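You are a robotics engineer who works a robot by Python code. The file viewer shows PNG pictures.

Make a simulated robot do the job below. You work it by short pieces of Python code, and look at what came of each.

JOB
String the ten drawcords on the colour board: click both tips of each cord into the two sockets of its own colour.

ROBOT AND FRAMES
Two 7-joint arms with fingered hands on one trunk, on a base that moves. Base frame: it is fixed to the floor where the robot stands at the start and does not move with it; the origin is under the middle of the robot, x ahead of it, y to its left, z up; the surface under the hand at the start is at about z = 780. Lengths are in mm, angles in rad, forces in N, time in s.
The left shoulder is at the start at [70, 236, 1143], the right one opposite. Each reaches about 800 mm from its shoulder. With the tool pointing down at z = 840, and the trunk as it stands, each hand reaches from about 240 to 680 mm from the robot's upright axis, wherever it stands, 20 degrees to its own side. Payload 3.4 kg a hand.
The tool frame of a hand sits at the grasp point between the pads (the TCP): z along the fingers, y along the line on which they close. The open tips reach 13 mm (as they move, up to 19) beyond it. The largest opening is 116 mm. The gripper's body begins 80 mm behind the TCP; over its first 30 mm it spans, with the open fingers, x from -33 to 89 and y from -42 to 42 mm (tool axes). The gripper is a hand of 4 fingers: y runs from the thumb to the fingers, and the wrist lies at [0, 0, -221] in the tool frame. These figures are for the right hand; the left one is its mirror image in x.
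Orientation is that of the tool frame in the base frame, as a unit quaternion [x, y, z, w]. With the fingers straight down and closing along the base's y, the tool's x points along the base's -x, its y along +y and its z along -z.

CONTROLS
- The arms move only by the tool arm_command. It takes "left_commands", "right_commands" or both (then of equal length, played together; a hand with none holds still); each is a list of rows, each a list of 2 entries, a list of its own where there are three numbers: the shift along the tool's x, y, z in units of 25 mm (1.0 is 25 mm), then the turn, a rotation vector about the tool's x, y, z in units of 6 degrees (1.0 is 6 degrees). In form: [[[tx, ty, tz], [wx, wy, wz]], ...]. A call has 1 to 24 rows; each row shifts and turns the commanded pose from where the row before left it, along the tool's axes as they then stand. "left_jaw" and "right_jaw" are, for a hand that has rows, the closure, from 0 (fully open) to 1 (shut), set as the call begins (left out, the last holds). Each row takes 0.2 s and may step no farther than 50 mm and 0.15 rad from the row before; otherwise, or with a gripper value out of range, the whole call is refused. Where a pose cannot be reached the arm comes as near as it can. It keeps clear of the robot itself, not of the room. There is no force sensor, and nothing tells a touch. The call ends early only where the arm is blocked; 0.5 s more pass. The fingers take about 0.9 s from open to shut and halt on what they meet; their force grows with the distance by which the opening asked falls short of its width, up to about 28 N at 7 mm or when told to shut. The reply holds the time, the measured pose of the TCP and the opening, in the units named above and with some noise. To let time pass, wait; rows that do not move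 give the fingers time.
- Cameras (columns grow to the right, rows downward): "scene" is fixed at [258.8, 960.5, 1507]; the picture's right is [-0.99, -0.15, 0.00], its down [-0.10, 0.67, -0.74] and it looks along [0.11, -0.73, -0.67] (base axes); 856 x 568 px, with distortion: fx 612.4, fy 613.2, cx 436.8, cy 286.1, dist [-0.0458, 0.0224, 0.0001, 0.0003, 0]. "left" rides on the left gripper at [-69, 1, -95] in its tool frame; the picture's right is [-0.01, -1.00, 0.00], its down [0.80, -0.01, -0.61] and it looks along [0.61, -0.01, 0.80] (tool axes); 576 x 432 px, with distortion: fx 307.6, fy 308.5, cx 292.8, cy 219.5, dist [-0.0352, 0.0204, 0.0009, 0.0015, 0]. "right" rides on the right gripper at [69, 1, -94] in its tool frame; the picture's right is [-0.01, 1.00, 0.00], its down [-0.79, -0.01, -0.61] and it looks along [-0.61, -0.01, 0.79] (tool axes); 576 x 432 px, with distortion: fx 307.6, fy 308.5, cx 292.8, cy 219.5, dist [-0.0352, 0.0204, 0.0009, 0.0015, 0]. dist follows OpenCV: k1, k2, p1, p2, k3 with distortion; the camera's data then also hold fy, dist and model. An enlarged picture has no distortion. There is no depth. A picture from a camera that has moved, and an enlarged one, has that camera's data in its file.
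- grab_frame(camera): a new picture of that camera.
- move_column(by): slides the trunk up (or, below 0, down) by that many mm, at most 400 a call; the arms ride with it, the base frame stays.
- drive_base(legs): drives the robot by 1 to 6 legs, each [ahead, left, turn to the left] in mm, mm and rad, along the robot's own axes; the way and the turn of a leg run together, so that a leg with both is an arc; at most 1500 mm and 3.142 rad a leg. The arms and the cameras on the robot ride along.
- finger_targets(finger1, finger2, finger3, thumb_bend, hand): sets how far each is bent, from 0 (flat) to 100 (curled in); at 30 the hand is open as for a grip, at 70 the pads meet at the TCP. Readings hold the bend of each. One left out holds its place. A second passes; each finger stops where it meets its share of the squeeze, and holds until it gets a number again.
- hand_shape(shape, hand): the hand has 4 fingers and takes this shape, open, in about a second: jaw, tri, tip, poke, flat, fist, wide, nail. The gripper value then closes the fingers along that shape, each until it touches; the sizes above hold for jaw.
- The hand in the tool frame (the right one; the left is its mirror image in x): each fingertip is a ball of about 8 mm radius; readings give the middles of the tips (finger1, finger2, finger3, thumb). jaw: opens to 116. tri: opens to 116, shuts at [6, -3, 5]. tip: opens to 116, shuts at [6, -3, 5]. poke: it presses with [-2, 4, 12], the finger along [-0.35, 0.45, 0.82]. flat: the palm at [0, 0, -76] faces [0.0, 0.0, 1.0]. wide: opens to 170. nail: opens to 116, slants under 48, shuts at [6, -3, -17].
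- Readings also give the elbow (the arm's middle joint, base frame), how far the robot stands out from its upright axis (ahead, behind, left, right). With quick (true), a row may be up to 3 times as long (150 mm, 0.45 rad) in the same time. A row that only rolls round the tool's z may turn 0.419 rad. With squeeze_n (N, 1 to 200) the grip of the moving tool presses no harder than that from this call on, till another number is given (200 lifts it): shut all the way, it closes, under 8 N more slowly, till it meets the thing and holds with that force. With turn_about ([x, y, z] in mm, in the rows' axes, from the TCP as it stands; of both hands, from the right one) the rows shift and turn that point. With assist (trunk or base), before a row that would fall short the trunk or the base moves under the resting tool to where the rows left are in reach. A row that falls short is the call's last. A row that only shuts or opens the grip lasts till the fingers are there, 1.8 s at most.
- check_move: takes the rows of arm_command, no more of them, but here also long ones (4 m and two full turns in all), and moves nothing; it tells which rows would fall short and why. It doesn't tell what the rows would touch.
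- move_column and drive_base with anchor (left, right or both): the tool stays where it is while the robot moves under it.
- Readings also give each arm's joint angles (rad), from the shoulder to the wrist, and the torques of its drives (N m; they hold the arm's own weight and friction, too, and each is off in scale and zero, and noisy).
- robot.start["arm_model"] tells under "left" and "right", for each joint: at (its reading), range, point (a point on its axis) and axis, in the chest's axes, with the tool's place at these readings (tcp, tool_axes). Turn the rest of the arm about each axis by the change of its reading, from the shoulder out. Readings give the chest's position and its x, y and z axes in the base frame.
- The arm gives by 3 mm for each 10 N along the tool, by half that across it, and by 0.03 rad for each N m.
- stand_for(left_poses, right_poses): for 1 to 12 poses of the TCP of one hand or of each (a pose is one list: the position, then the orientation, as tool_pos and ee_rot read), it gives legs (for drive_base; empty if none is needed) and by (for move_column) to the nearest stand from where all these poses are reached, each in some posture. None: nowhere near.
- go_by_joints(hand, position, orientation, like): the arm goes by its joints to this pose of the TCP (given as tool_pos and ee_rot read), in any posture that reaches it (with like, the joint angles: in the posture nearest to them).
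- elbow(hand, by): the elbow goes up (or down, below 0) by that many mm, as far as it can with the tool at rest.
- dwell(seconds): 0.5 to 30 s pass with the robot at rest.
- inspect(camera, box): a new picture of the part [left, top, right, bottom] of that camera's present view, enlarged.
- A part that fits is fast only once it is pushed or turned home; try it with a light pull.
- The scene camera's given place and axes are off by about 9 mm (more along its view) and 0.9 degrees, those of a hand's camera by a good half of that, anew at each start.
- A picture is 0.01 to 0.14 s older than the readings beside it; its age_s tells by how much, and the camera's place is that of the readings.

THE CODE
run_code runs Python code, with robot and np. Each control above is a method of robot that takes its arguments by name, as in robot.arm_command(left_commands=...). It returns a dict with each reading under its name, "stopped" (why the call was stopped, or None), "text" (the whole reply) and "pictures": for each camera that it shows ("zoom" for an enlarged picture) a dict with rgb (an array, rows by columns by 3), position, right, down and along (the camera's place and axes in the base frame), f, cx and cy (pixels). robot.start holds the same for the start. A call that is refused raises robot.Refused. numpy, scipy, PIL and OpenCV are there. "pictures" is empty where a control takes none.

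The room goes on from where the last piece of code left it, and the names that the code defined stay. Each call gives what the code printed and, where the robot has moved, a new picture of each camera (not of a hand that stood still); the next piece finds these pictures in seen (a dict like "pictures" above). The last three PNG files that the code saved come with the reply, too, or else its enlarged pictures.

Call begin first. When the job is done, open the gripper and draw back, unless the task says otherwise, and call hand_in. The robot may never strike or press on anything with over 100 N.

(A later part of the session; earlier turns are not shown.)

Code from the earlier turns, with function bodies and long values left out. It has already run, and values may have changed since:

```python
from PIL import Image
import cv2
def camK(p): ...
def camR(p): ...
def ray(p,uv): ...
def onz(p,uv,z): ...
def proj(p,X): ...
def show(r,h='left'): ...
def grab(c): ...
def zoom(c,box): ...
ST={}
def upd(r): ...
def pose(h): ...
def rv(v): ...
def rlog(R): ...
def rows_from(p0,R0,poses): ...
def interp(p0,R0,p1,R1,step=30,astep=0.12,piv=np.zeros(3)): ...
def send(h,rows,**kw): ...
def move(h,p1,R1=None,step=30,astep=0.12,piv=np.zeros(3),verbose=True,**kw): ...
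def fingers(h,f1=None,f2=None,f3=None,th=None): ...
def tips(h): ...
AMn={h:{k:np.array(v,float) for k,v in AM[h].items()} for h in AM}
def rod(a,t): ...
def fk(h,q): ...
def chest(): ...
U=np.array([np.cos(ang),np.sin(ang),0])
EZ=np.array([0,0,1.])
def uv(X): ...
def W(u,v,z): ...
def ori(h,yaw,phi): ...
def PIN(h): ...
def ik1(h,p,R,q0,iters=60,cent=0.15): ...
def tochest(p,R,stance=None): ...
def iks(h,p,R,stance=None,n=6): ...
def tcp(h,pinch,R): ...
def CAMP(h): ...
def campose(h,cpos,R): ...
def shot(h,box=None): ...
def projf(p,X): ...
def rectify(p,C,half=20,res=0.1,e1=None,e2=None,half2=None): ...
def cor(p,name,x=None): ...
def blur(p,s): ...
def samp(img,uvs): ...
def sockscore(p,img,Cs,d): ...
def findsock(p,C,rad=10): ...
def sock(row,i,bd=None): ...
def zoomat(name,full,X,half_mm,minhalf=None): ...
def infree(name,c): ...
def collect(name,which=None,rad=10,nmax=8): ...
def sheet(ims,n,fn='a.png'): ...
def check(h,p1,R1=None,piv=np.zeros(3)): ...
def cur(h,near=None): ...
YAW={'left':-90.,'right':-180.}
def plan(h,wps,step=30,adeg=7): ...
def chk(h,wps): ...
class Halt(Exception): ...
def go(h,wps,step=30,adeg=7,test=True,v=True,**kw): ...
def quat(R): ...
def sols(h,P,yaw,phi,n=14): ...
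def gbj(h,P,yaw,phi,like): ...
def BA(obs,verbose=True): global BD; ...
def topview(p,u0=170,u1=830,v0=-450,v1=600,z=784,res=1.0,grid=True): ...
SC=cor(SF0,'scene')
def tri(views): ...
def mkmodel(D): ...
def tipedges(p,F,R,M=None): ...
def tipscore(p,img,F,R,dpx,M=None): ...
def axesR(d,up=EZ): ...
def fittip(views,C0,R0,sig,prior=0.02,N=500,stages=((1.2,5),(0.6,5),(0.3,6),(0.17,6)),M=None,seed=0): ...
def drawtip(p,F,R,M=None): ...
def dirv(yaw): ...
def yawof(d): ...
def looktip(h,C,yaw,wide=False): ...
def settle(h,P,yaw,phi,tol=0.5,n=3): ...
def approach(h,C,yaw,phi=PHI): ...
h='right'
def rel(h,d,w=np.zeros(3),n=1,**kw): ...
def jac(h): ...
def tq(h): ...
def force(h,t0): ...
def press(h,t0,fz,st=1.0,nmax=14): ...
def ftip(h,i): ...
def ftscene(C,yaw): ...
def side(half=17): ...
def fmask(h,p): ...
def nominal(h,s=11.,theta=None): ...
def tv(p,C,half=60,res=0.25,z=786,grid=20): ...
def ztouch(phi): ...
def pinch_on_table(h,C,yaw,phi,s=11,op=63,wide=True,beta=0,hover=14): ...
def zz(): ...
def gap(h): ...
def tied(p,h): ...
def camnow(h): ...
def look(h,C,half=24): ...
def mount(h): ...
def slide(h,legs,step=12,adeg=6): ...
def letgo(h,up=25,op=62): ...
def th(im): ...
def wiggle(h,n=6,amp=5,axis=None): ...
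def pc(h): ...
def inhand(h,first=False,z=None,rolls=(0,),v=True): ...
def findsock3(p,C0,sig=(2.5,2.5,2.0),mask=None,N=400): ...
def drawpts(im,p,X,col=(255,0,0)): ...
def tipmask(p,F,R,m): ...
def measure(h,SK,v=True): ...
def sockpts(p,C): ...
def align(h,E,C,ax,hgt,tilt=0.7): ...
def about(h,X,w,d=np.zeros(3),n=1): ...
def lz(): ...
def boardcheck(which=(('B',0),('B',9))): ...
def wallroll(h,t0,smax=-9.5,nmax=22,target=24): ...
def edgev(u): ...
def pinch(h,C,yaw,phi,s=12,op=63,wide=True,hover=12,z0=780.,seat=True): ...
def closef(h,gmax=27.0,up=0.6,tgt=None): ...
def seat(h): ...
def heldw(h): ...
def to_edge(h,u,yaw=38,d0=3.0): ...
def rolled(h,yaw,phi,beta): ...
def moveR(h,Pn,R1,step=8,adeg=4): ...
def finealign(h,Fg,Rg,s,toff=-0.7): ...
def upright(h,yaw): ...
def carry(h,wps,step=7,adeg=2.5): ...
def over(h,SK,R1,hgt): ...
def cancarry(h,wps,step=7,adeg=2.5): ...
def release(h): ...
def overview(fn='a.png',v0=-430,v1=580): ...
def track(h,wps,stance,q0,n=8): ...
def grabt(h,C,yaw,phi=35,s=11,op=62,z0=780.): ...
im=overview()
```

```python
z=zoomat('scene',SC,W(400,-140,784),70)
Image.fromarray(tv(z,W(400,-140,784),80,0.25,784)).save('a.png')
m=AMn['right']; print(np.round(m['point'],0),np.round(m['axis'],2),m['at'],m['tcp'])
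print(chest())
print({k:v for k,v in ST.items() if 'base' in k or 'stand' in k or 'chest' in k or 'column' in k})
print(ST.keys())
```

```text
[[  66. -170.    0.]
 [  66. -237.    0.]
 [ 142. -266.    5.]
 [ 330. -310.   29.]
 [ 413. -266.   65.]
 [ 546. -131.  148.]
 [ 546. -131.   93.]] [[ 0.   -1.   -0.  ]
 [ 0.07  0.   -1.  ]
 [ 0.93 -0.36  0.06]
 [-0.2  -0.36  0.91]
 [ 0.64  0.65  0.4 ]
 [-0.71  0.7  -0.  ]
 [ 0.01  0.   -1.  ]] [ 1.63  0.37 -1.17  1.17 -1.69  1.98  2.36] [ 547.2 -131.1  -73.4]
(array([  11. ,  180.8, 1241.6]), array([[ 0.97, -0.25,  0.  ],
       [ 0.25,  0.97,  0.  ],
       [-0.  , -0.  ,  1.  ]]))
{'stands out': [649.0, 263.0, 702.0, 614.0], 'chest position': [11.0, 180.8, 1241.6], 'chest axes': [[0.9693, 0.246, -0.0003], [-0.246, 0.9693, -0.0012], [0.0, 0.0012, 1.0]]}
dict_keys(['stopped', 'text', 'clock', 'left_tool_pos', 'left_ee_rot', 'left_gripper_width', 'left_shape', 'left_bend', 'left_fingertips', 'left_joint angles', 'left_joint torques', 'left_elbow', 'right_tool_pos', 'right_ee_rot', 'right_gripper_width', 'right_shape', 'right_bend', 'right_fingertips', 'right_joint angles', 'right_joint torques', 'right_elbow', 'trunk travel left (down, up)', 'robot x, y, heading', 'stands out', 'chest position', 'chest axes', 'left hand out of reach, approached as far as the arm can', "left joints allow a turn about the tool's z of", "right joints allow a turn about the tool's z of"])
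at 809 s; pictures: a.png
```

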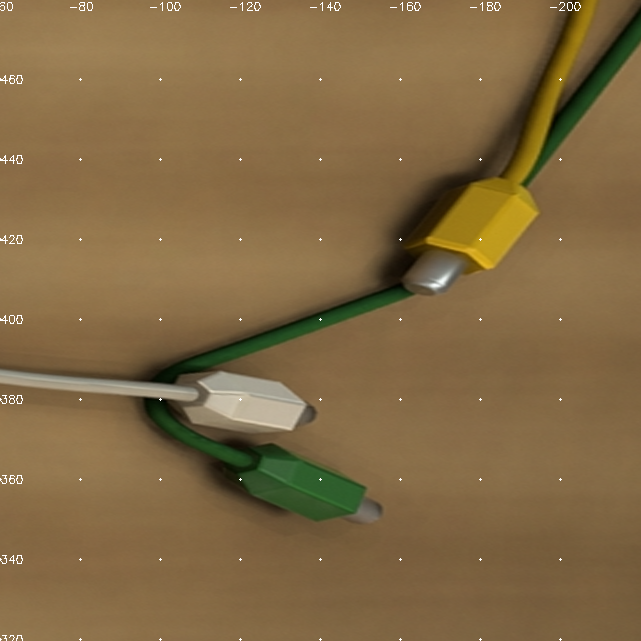

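```python
h='right'
ims=[]
for leg in [(590,-425,-32),(555,-490,-34),(545,-535,-36)]:
    slide(h,[leg],step=8)
    z=zoomat('scene',SC,W(410,-150,784),70); ims.append(tv(z,W(410,-150,784),80,0.5,784))
    print(ST['right_joint angles'])
    if gap(h)<20: break
sheet(ims,3)
```

```text
slid [ 592.48 -420.44  792.79] gap 22.7
[0.867, 1.091, -1.403, 0.963, 1.084, -0.478, 2.347]
 slid [ 556.47 -492.11  792.13] gap 22.7
[0.787, 1.114, -1.316, 0.766, 1.464, -0.415, 1.911]
 slid [ 543.68 -535.15  792.66] gap 23.4
[0.82, 0.955, -1.227, 0.354, 1.827, -0.476, 1.401]
at 817 s; pictures: scene, right, a.png
```

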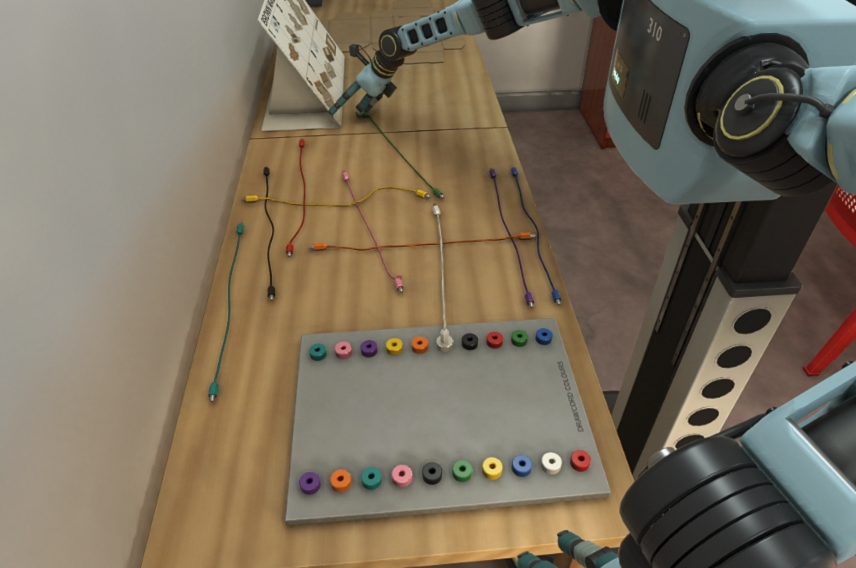

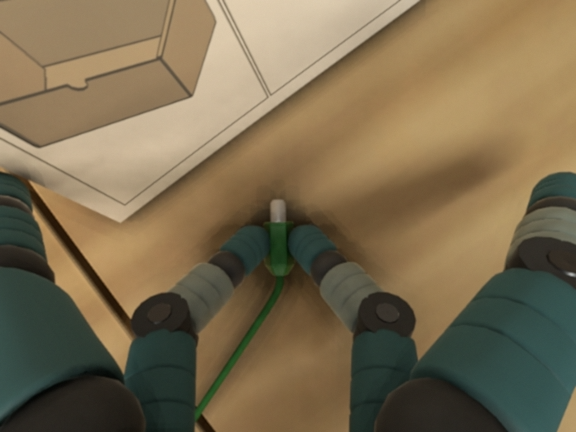

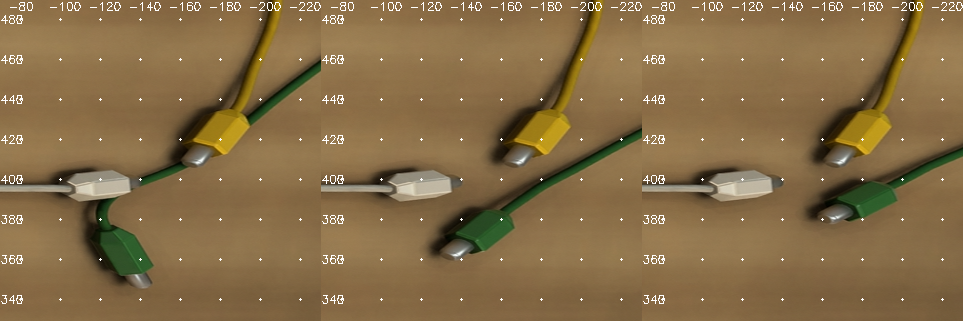

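```python
slide(h,[(470,-520,-34),(450,-405,-25)],step=10)
letgo(h,up=60)
print(ST['right_joint angles'])
overview()
```

```text
slid [ 470.57 -523.92  793.04] gap 24.5
 slid [ 451.93 -410.95  792.38] gap 37.1
[-0.787, 1.051, 0.494, 1.758, 0.834, -0.744, 2.093]
at 826 s; pictures: scene, right, a.png
```

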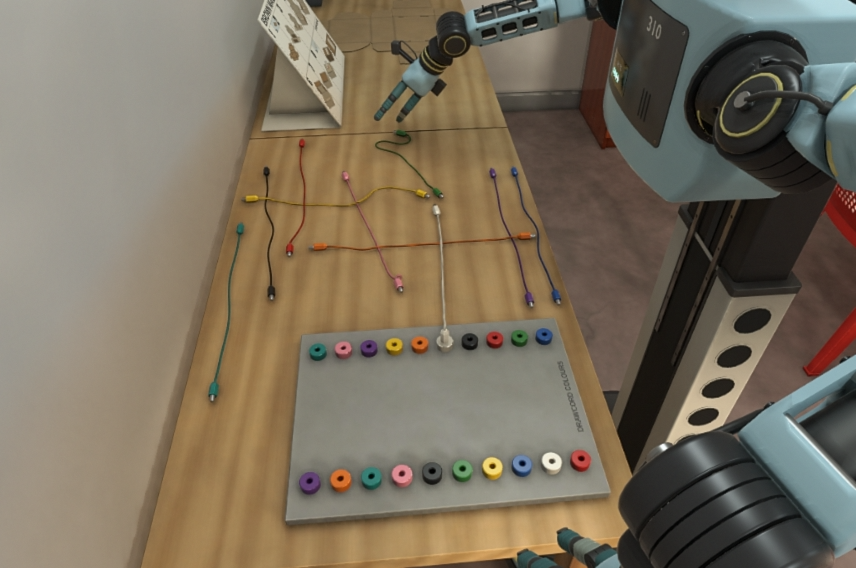

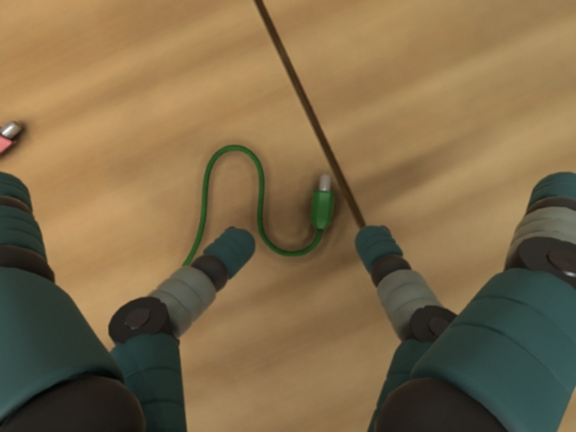

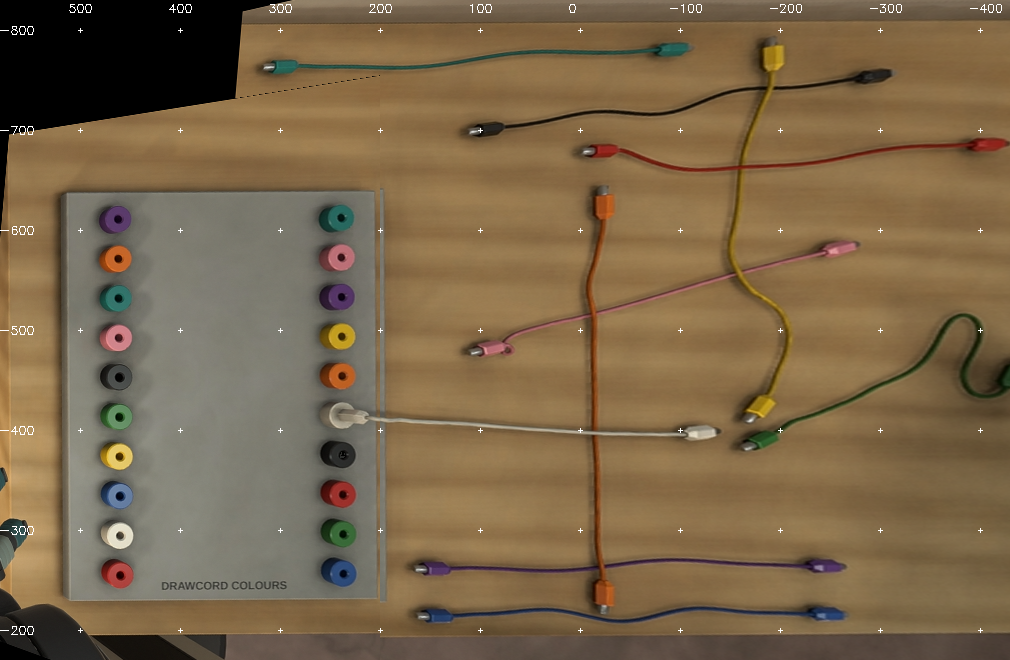

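```python
import time
t0=time.time()
def show(P,yaw,phi,st,n=10,h='right',lab=''):
    R=ori(h,yaw,phi); o=iks(h,tcp(h,P,R),R,st,n); s=''
    for fl in (1,-1):
        c=[x for x in o if np.sign(x[1][5])==fl]
        s+=(' | %.2f %s e%s'%(c[0][0],np.round(c[0][1],1),uv(c[0][2][3]).round().astype(int)) if c else ' | none')
    print(lab,yaw,s)
np.set_printoptions(linewidth=200,precision=2,suppress=True)
for st in [(-15,440,1244),(-15,440,1150)]:
    print(st)
    show(W(465,207,801),38,80,st,lab='edge')
    for r_,i in [('A',0),('A',9),('B',0),('B',9)]:
        for yaw in (150,210,30):
            show(sock(r_,i)+25*EZ,yaw,-10,st,lab=r_+str(i))
print(time.time()-t0)
```

```text
(-15, 440, 1244)
edge 38  | 1.06 [ 0.2  1.  -1.   1.5  0.6  0.6  1.8] e[ 100  -13 1080] | 0.77 [ 0.6  1.1 -1.6  1.5 -2.1 -0.7 -1.6] e[ 144  -20 1109]
A0 150  | 0.27 [ 1.1  0.3 -1.4  0.9 -2.   1.2  2.7] e[ 303  140 1136] | none
A0 210  | 0.87 [ 1.2  0.5 -1.5  1.  -1.8  1.1  1.6] e[ 296  105 1149] | 0.87 [ 1.2  0.5 -1.5  1.   1.4 -1.1 -1.6] e[ 296  105 1147]
A0 30  | none | none
A9 150  | 0.08 [ 1.2  1.  -2.1  2.4 -2.5  1.4 -2.5] e[ 215   -7 1162] | 0.09 [-0.4  0.5 -0.5  2.4  0.  -1.7 -0.4] e[ -20   80 1011]
A9 210  | 0.05 [-0.   1.2 -0.9  2.5 -2.6  1.3  2.2] e[  73  -44 1125] | 0.05 [ 0.3  1.3 -1.2  2.5  0.6 -1.2 -0.8] e[ 101  -50 1146]
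A9 30  | 0.36 [ 1.4  0.9 -2.1  2.1 -1.9  1.2 -0.7] e[ 250   13 1192] | none
B0 150  | none | none
B0 210  | none | none
B0 30  | none | none
B9 150  | 0.37 [ 1.3 -0.  -2.1  1.9 -2.1  1.4 -2.1] e[ 320  237 1168] | 0.16 [-0.2 -0.2 -0.9  1.9 -0.5 -1.9 -0.3] e[ 16 269 980]
B9 210  | 0.25 [ 0.7  0.4 -1.6  2.1 -2.6  1.6  2.7] e[ 228  133 1039] | 0.42 [ 0.9  0.3 -1.8  2.1  0.6 -1.5 -0.3] e[ 264  139 1074]
B9 30  | 0.50 [ 1.2  0.1 -1.9  1.7 -1.8  1.4 -0.5] e[ 313  204 1140] | 0.35 [ 0.9  0.1 -1.5  1.7  1.  -1.7  2.6] e[ 271  193 1071]
(-15, 440, 1150)
edge 38  | 0.67 [-0.1  1.2 -0.7  1.8  0.7  0.4  1.7] e[  73  -46 1035] | 0.67 [ 0.7  1.3 -1.6  1.8 -2.  -0.6 -1.7] e[ 120  -54 1076]
A0 150  | 0.21 [ 1.3  0.4 -1.4  1.1 -2.   1.4  2.8] e[ 308  111 1082] | 0.63 [ 1.3  0.5 -1.5  1.1  1.2 -1.4 -0.3] e[ 311  109 1095]
A0 210  | 0.79 [ 1.4  0.6 -1.6  1.2 -1.7  1.2  1.6] e[ 298   76 1107] | 0.66 [ 1.2  0.6 -1.3  1.2  1.3 -1.4 -1.5] e[ 291   80 1072]
A0 30  | none | none
A9 150  | none | none
A9 210  | none | none
A9 30  | 0.18 [ 1.3  1.  -1.7  2.3 -1.8  1.5 -0.7] e[ 225  -11 1108] | none
B0 150  | none | none
B0 210  | 0.33 [ 1.4 -0.1 -1.6  0.7 -1.7  1.2  1.8] e[ 324  252 1101] | 0.32 [ 1.3 -0.1 -1.4  0.7  1.2 -1.3 -1.3] e[ 320  253 1084]
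B0 30  | none | none
B9 150  | 0.37 [ 1.6 -0.  -1.9  2.1 -1.8  1.4 -2. ] e[ 331  239 1161] | none
B9 210  | 0.11 [ 0.9  0.3 -1.6  2.3 -2.3  1.8  2.9] e[277 146 995] | none
B9 30  | 0.51 [ 1.5  0.1 -1.8  1.8 -1.5  1.4 -0.4] e[ 332  200 1123] | 0.25 [ 1.4  0.1 -1.7  1.8  1.5 -1.5  2.8] e[ 327  194 1095]
10.978094816207886
at 826 s; pictures: none, as the robot has not moved
```

```python
t0=time.time()
print(tips('right'))
go(h,[(W(440,-250,870),20,35),(W(470,60,850),100,35)])
y,im=grabt(h,W(480,97,786),100)
slide(h,[(520,120,80),(595,135,80)])
letgo(h,up=50)
print(time.time()-t0)
overview()
```

```text
[[ 19.3  91.6 -11.4]
 [-19.1  39.6   8.3]
 [-19.4 -19.    4.6]
 [ 19.5 -91.5 -11. ]]
right pinch [472.86  59.83 848.15] err [ 2.86 -0.17 -1.85] yaw 100.0 phi 34.9 q [ 0.41  0.66 -0.68  1.76  1.3  -1.38  0.44] elb [ 234. -217. 1042.]
 tip front [480.28 101.96 784.99] yaw 102.7 pitch -1.2 roll -0.0 score 5.46
 tip front [479.39 103.42 785.74] yaw 102.8 pitch -0.7 roll -0.1 score 5.38
 press 6 [483.46  92.39 790.72] [-0.36 -0.06 -8.5 ]
 closed 0 [-19.   15.    7.1 -18.6  -7.1   4. ]
 slid [520.58 118.93 792.13] gap 21.6
 slid [594.45 135.34 791.09] gap 23.3
34.194377422332764
at 845 s; pictures: scene, right, a.png
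```

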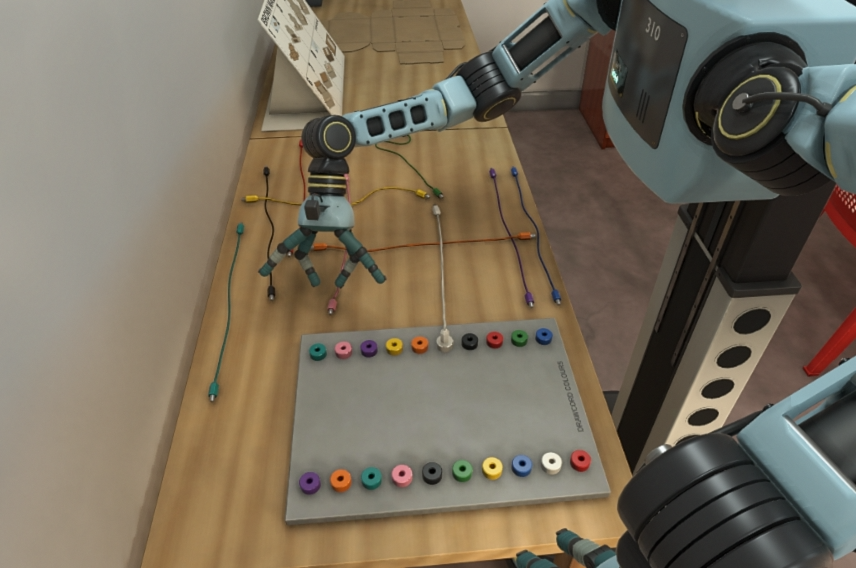

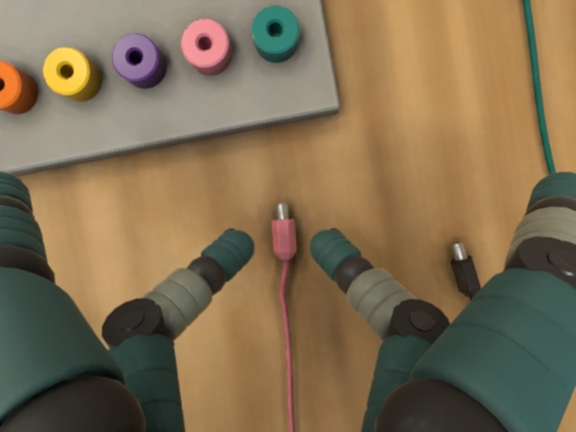

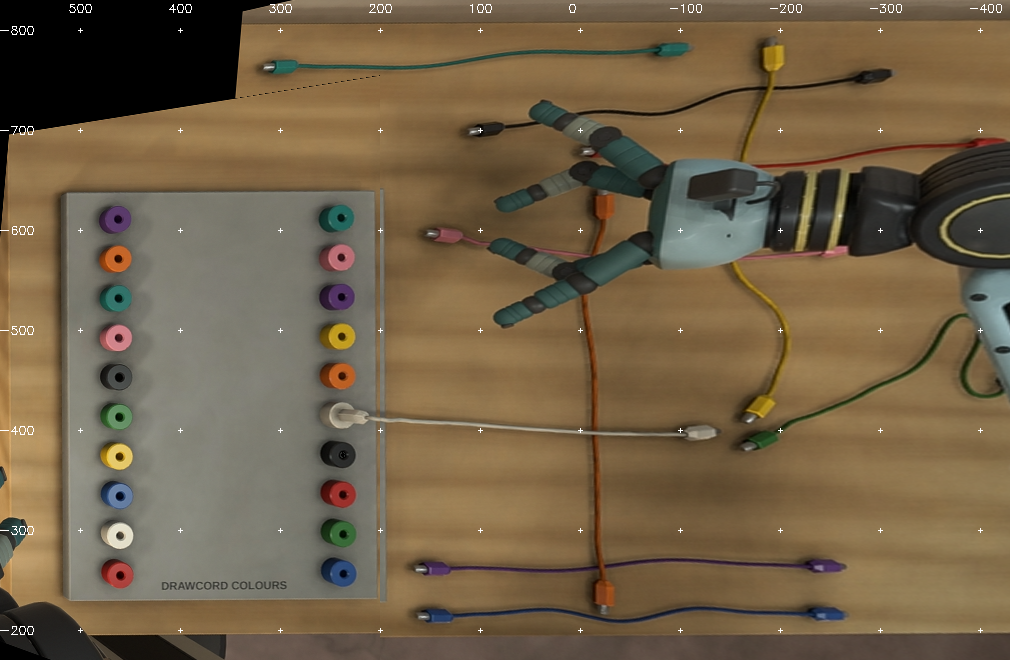

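```python
def letgo(h,up=25,op=62):
    fingers(h,f2=op,f3=op)
    T=tips(h)
    if abs(T[1,1]+T[2,1])>5: rel(h,2*EZ); fingers(h,f2=op,f3=op)
    rel(h,up*EZ,n=2)
fingers(h,f2=50,f3=50)
go(h,[(W(500,120,880),60,45),(W(350,170,860),20,60)])
z=look(h,W(410,180,800),90)
im=z['rgb'].copy()
# heights in the vertical plane of the cord
ucord=lambda v: 416-(248-v)*18/354
for zz in (780,790,800,810,820,830):
    pts=projf(z,np.array([W(ucord(v),v,zz) for v in np.arange(80,250,10)]))
    for k,q in enumerate(pts): cv2.circle(im,(int(q[0]),int(q[1])),2 if (80+10*k)%50 else 4,(0,255,0) if zz%20==0 else (255,0,0),-1)
Image.fromarray(im).save('a.png')
```

```text
right pinch [348.88 169.88 861.89] err [-1.12 -0.12  1.89] yaw 20.3 phi 60.0 q [-0.95 -0.02 -0.63  2.24 -0.79 -0.39  1.89] elb [ -78.  -42. 1063.]
at 849 s; pictures: scene, right, a.png
```

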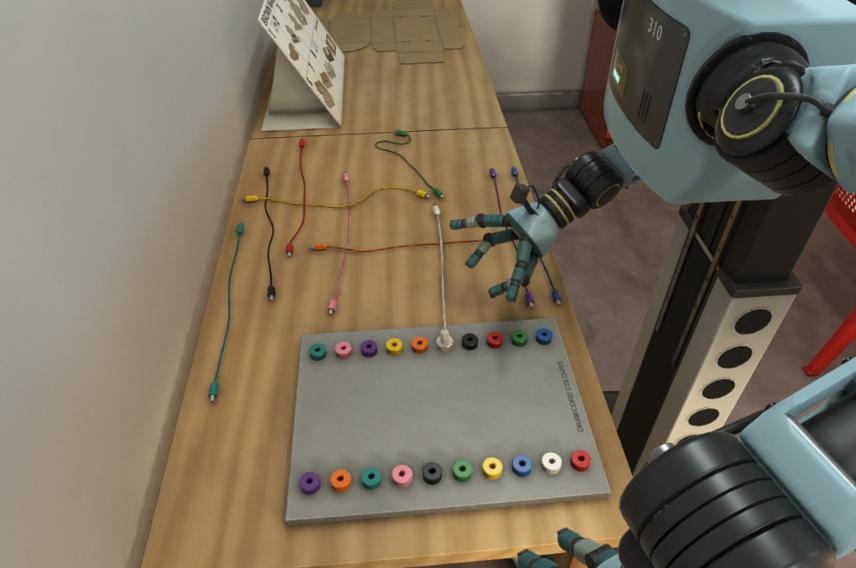

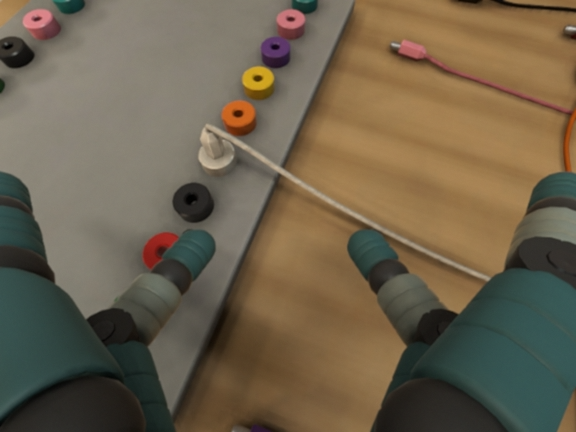

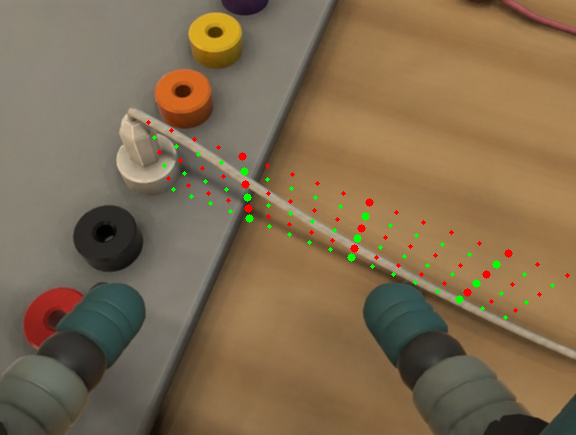

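```python
fingers(h,f2=58,f3=58)
go(h,[(W(400,150,860),70,35),(W(412,186,840),88,22)])
go(h,[(W(412,186,794),88,22)],step=12)
fingers(h,f2=69.6,f3=69.6); print(tips(h)[1:3],gap(h))
ims=[look(h,cur(h)[0],45)['rgb']]
go(h,[(W(411,160,815),88,22)],step=8)
ims.append(look(h,cur(h)[0],45)['rgb'])
sheet(ims,2)
```

```text
right pinch [412.25 184.51 839.83] err [ 0.25 -1.49 -0.17] yaw 88.1 phi 21.9 q [ 0.36  0.31 -0.91  1.9   0.69 -1.52  1.06] elb [ 238. -126.  997.]
right pinch [411.11 188.   792.62] err [-0.89  2.   -1.38] yaw 87.9 phi 22.0 q [ 0.32  0.3  -0.94  1.78  0.65 -1.4   1.  ] elb [ 227. -125.  991.]
[[-19.1  11.7   4.7]
 [-18.6 -11.2   4.6]] 22.9
right pinch [411.12 160.84 815.94] err [0.12 0.84 0.94] yaw 87.9 phi 22.3 q [ 0.3   0.39 -0.89  1.9   0.7  -1.44  1.  ] elb [ 221. -149.  996.]
at 857 s; pictures: scene, right, a.png
```

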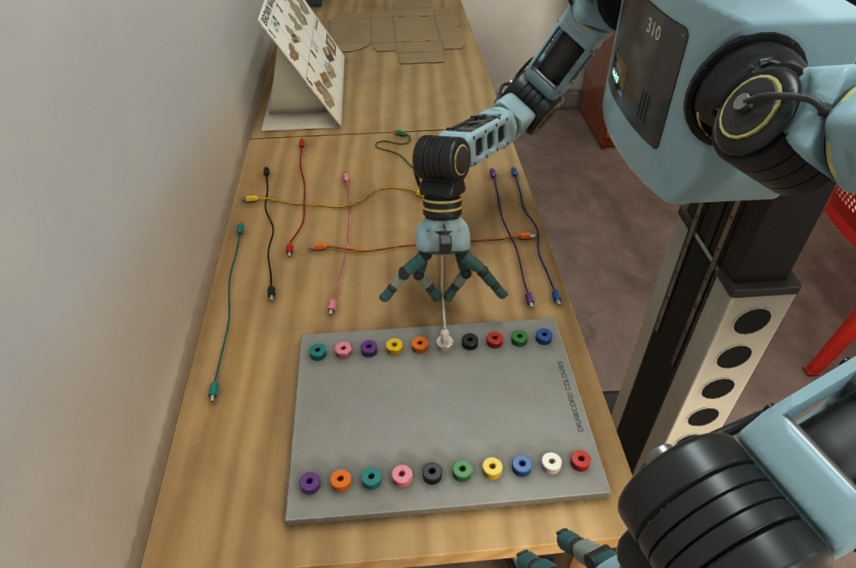

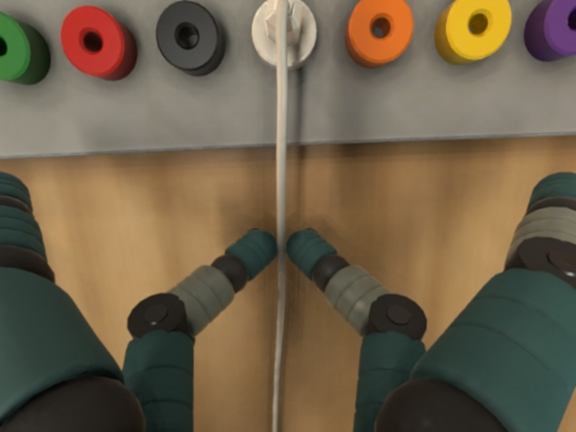

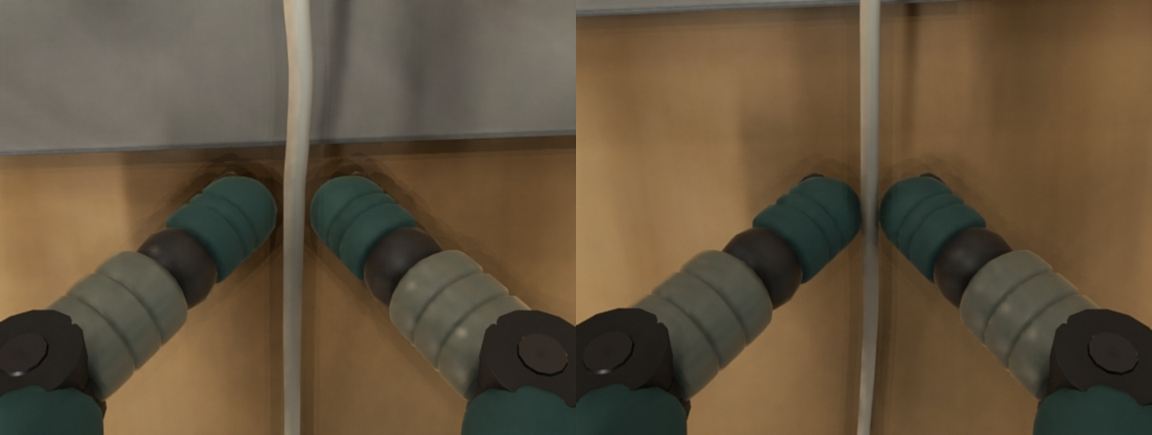

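```python
print(gap(h))
fingers(h,f2=70.3,f3=70.3); print(tips(h)[1:3],gap(h))
go(h,[(W(425,160,818),88,22)],step=8)
Image.fromarray(look(h,cur(h)[0],60)['rgb']).save('a.png')
```

```text
20.4
[[-19.1   9.2   5.3]
 [-19.   -8.4   5.3]] 17.6
right pinch [424.86 159.94 819.06] err [-0.14 -0.06  1.06] yaw 87.5 phi 22.2 q [ 0.34  0.37 -0.87  1.86  0.73 -1.45  0.98] elb [ 227. -145.  999.]
at 858 s; pictures: scene, right, a.png
```

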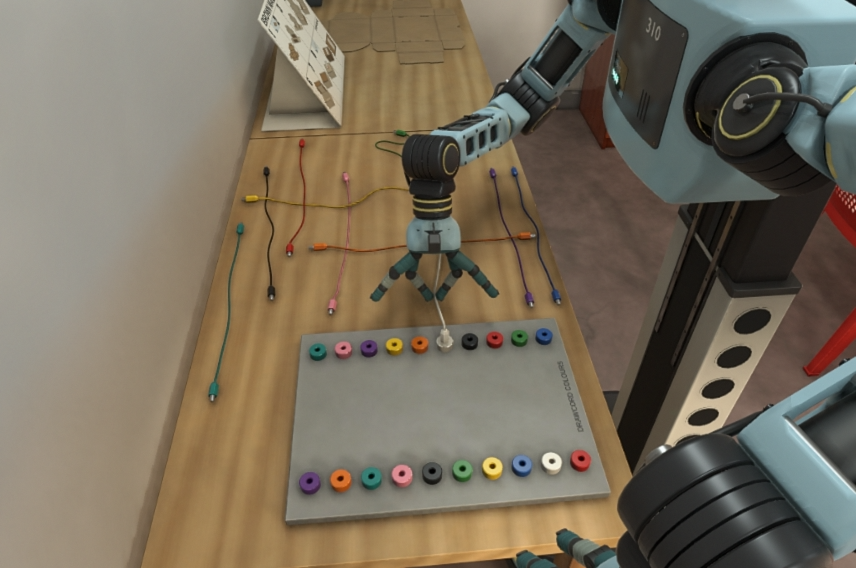

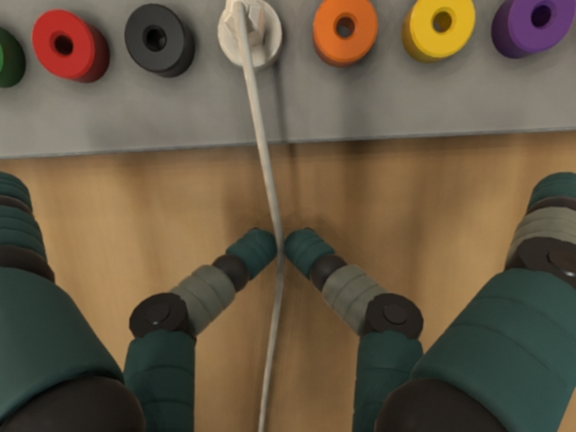

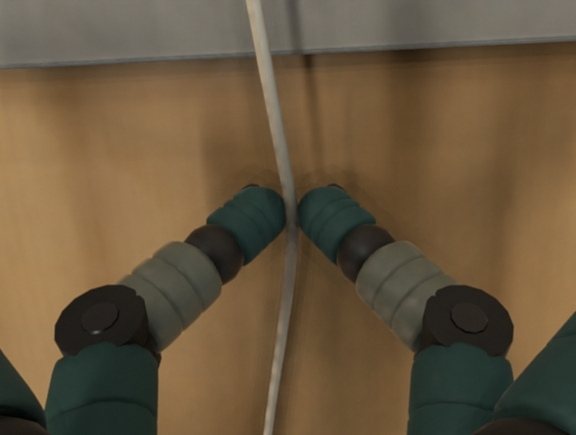

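```python
fingers(h,f2=70.8,f3=70.8); print(gap(h))
t0=tq(h); ims=[]
for v_,z_ in [(140,815),(100,812),(0,810),(-55,812)]:
    go(h,[(W(ucord(v_),v_,z_),88,22)],step=10,v=False); print(v_,force(h,t0),gap(h)); t0=tq(h)
    ims.append(cv2.resize(look(h,cur(h)[0],70)['rgb'],(384,288)))
sheet(ims,4)
```

```text
17.6
140 [-0.36 -0.65 -0.52] 17.6
100 [-1.88 -3.09  1.38] 16.6
0 [-3.21 -6.96  3.82] 16.6
-55 [-0.34 -2.28  0.63] 16.6
at 866 s; pictures: scene, right, a.png
```

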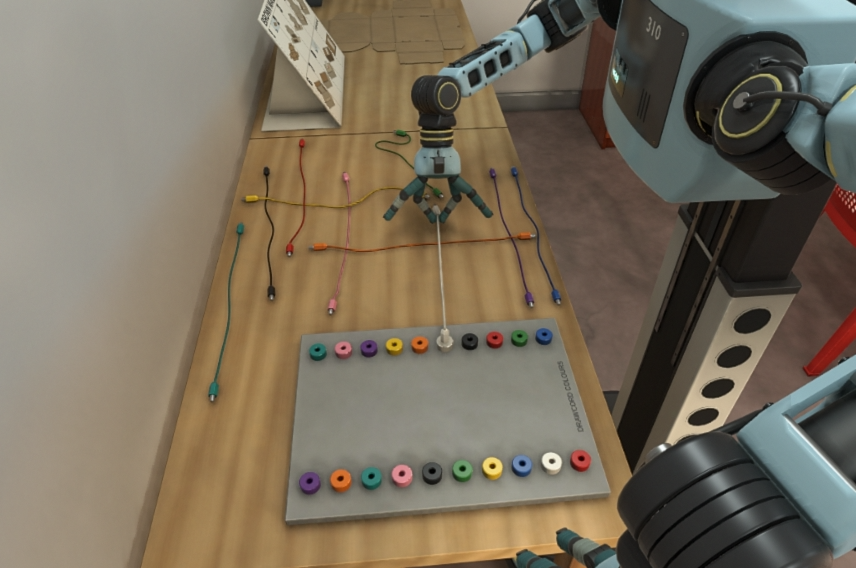

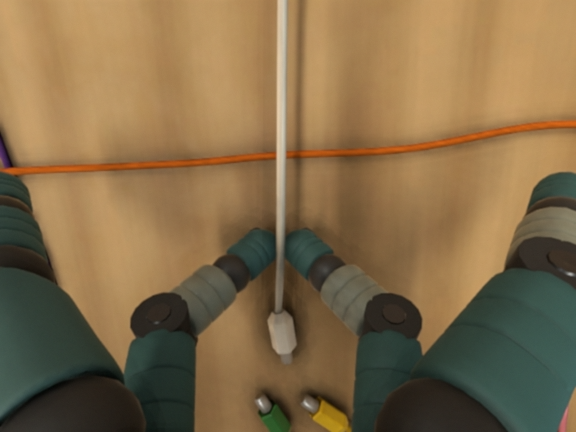

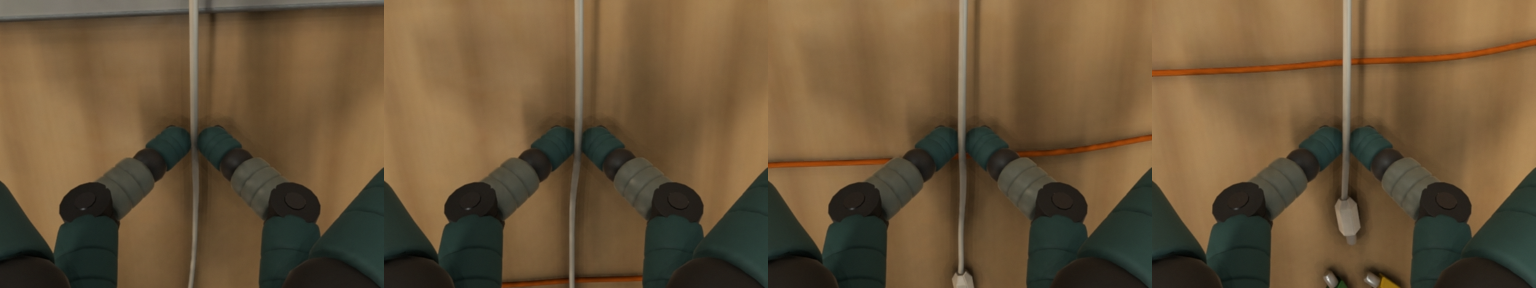

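```python
from scipy.optimize import brentq
LC=355.; AT=sock('A',5)+26*EZ
def ringz(u,v,T,c=0.):
    "pinch height at which the cord from AT over the ring just reaches T with the pin end"
    f=lambda z: np.linalg.norm(W(u,v,z+7)-AT)+np.linalg.norm(W(u,v,z+7)-(T+c*EZ))-(LC+34)
    return brentq(f,830,1200)
wp=[]
for (u_,v_,c_) in [(400,-48,5),(402,-20,25),(420,20,25),(460,90,25),(500,140,25),(525,160,20)]:
    wp.append((W(u_,v_,ringz(u_,v_,W(u_,v_,780),c_)),88,22))
print([uv(w[0]).round() for w in wp])
go(h,wp[:2],step=8)
ims=[robot.grab_frame(camera=h)['pictures'][h]['rgb']]
go(h,wp[2:],step=10)
robot.dwell(seconds=1.0)
z=zoomat('scene',SC,W(500,170,860),130); ims.append(z['rgb'])
sheet(ims,2)
```

```text
[array([400., -48., 868.]), array([402., -20., 907.]), array([420.,  20., 934.]), array([460.,  90., 969.]), array([500., 140., 980.]), array([525., 160., 976.])]
right pinch [401.5  -20.75 906.27] err [-0.5  -0.75 -0.25] yaw 87.9 phi 22.1 q [ 0.16  1.03 -0.46  2.27  1.24 -1.42  0.86] elb [ 176. -294. 1097.]
right pinch [523.98 158.4  976.35] err [-1.02 -1.6   0.37] yaw 88.0 phi 21.9 q [ 0.84  0.29 -0.82  1.69  1.06 -1.7   1.04] elb [ 337. -126. 1076.]
at 878 s; pictures: scene, right, a.png
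```

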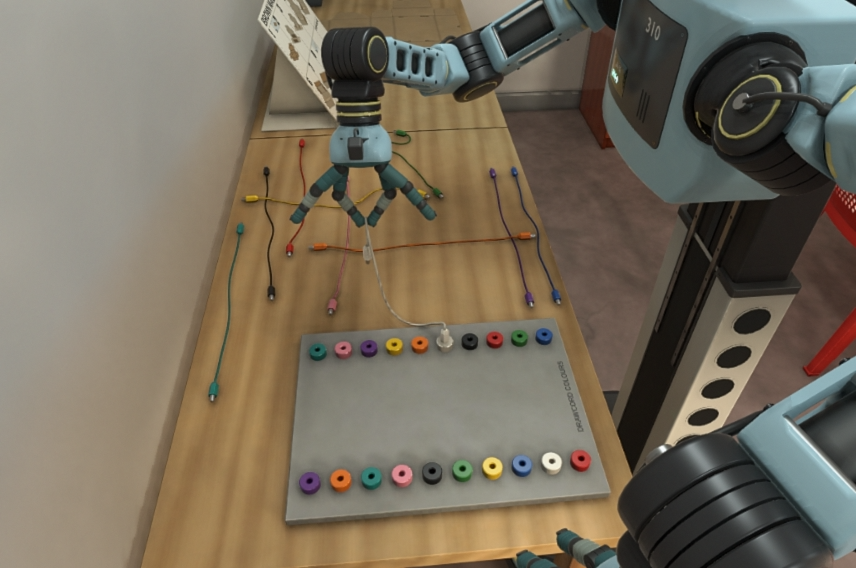

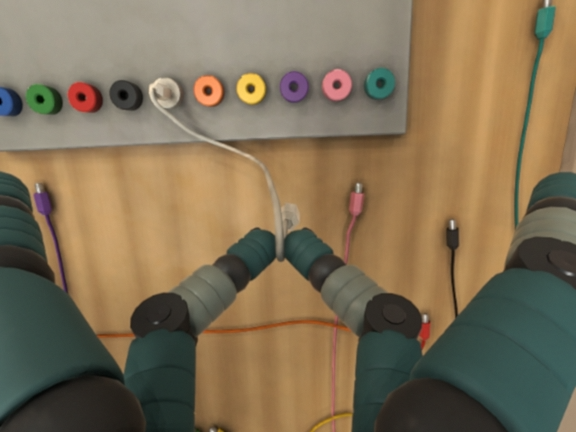

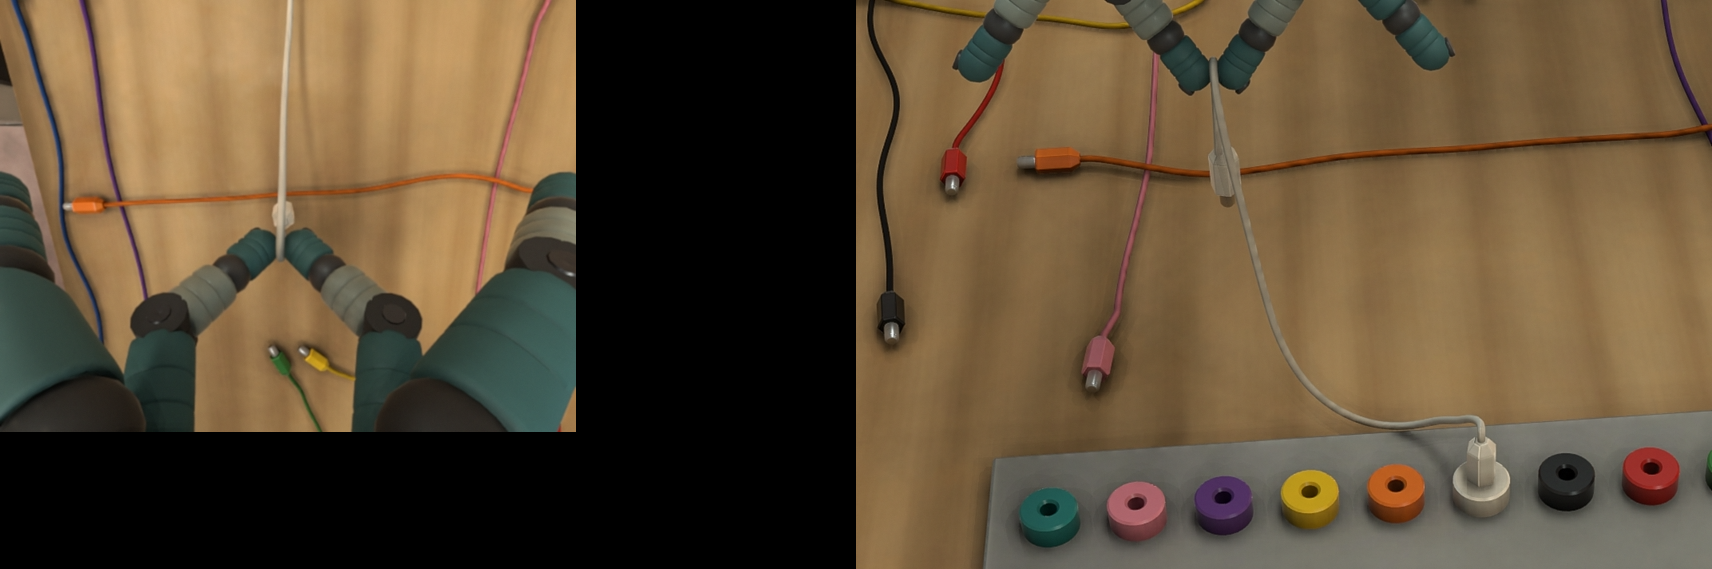

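```python
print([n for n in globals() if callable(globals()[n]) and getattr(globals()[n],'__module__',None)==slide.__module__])
def rayz(p,px,z):
    d=np.array(p['along'])+np.array(p['right'])*(px[0]-p['cx'])/p['f']+np.array(p['down'])*(px[1]-p['cy'])/p['f']
    o=np.array(p['position']); return o+d*(z-o[2])/d[2]
print(uv(rayz(SC,(808,374),0)),uv(rayz(SC,(830,215),450)),uv(rayz(SC,(830,215),800)),uv(rayz(SC,(600,148),0)))
a=zoom('scene',[600,100,856,420]); 
b=robot.grab_frame(camera='left')['pictures']['left']
sheet([a['rgb'],b['rgb']],2)
print(ST['robot x, y, heading'],ST['stands out'],uv(np.array(ST['left_elbow'])),uv(np.array(ST['right_elbow'])),cur('left'))
```

```text
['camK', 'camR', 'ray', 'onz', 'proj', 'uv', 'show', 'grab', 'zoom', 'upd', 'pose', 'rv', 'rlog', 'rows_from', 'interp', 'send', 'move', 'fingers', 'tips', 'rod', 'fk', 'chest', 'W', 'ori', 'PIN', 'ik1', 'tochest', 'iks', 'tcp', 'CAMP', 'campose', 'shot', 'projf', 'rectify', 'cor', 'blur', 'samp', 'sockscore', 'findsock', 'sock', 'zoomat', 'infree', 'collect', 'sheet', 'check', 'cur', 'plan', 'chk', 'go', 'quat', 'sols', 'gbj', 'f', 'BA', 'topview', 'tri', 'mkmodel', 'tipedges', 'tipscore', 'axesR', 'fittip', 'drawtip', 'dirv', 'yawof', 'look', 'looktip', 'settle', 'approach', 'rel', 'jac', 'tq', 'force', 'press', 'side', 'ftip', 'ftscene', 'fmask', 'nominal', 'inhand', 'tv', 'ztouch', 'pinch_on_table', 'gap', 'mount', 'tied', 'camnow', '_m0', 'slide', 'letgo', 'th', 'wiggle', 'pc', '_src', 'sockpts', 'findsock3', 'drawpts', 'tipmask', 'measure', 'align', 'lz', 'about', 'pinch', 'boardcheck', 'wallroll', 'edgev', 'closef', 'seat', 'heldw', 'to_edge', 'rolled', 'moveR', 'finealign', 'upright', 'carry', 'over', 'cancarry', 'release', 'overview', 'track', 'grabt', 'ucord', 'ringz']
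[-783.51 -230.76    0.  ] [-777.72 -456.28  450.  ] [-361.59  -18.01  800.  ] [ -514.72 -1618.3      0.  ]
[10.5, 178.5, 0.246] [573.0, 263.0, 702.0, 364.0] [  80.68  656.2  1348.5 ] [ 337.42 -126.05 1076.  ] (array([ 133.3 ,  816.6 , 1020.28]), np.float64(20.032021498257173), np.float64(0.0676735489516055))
at 881 s; pictures: a.png
```

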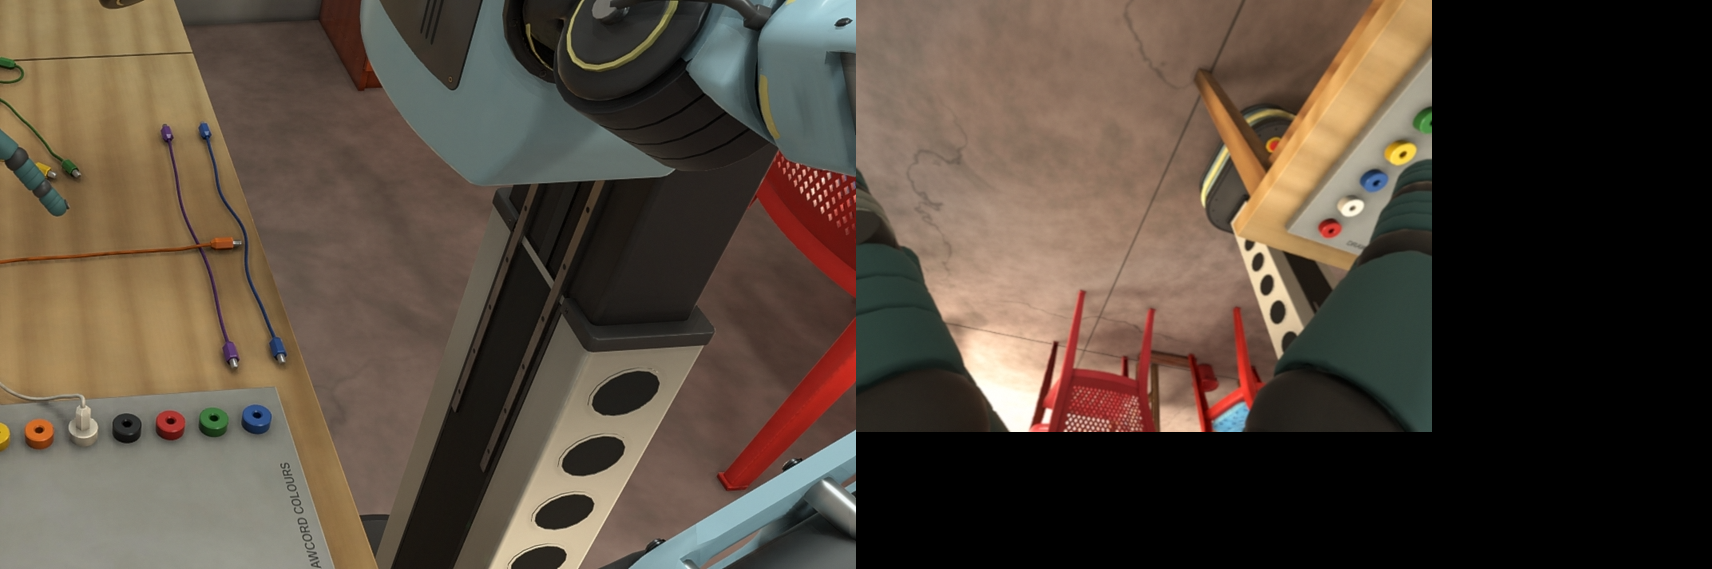

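```python
print([uv(rayz(b,p,0)).round() for p in [(226,292),(295,310),(381,308),(345,72)]])
def stance():
    x,y,hd=ST['robot x, y, heading']; return uv(np.array([x,y,0]))[:2],hd-np.arctan2(U[1],U[0])
def driveto(pts,**kw):
    "drive through (u,v) points, square to the table"
    for u,v in pts:
        (u0,v0),e=stance(); d=np.array([u-u0,v-v0]); c,s=np.cos(e),np.sin(e)
        r=upd(robot.drive_base(legs=[[float(c*d[0]+s*d[1]),float(-s*d[0]+c*d[1]),float(-e if abs(e)>0.02 else 0)]],**kw))
        print(' base',stance(),'pinch',uv(cur('right')[0]))
        if r['stopped']: raise Halt(r['text'][:300])
t0=time.time()
go(h,[(W(460,170,976),88,22)],step=10)
driveto([(-100,170),(-100,480)])
print(time.time()-t0)
```

```text
[array([-983.,  665.,    0.]), array([-998.,  250.,    0.]), array([-803., -212.,    0.]), array([262., 549.,   0.])]
right pinch [460.09 169.65 976.13] err [ 0.09 -0.35  0.13] yaw 88.0 phi 21.9 q [ 0.73  0.33 -0.85  1.95  1.02 -1.74  1.21] elb [ 320. -134. 1056.]
 base (array([-95.14, 170.89]), np.float64(-0.007582083035189147)) pinch [306.48 168.92 975.72]
 base (array([-102.35,  479.02]), np.float64(0.0004179169648108605)) pinch [300.33 476.27 975.72]
14.176214694976807
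at 890 s; pictures: scene, right, left
```

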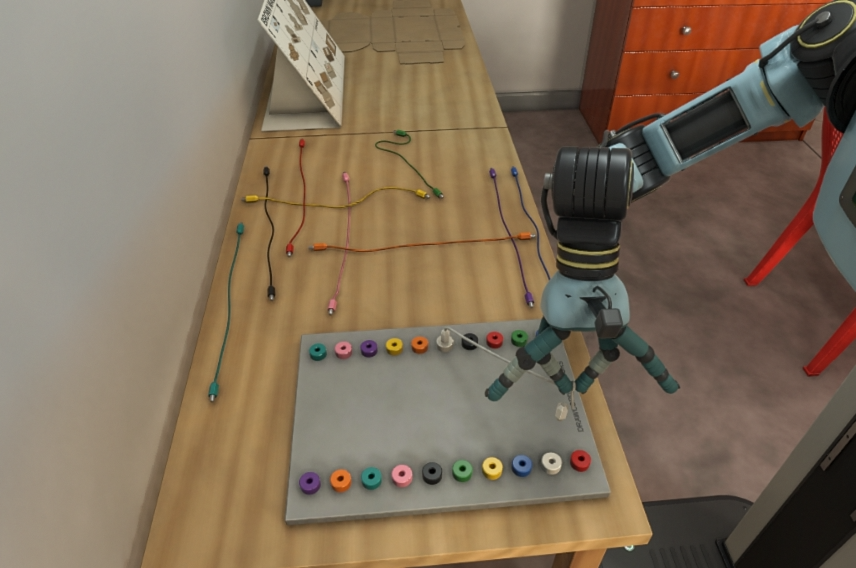

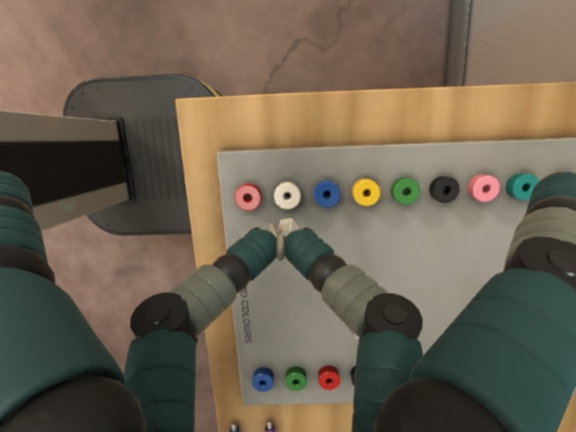

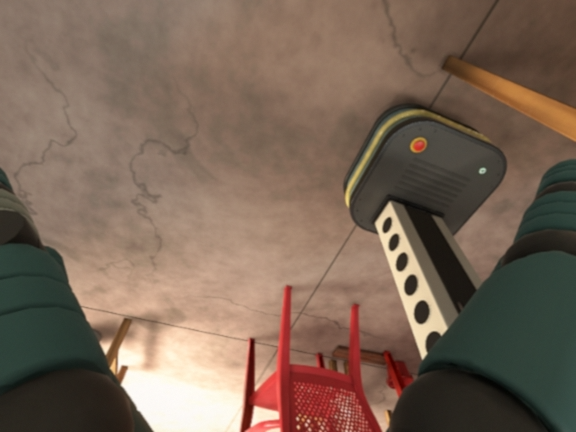

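```python
SK=sock('B',8); print(uv(SK))
go(h,[(W(302,470,950),88,15),(W(306,468,925),15,3)],step=8,adeg=4)
robot.dwell(seconds=1.0)
z1=look(h,SK+25*EZ,45); z2=zoomat('scene',SC,SK+45*EZ,70)
sheet([z1['rgb'],z2['rgb']],2)
```

```text
[297.57 466.61 805.99]
right pinch [304.25 468.04 925.13] err [-1.75  0.04  0.13] yaw 14.8 phi 2.9 q [ 0.84  0.22 -1.06  1.71  0.82 -1.87  2.48] elb [ 177.  207. 1070.]
at 899 s; pictures: scene, right, a.png
```

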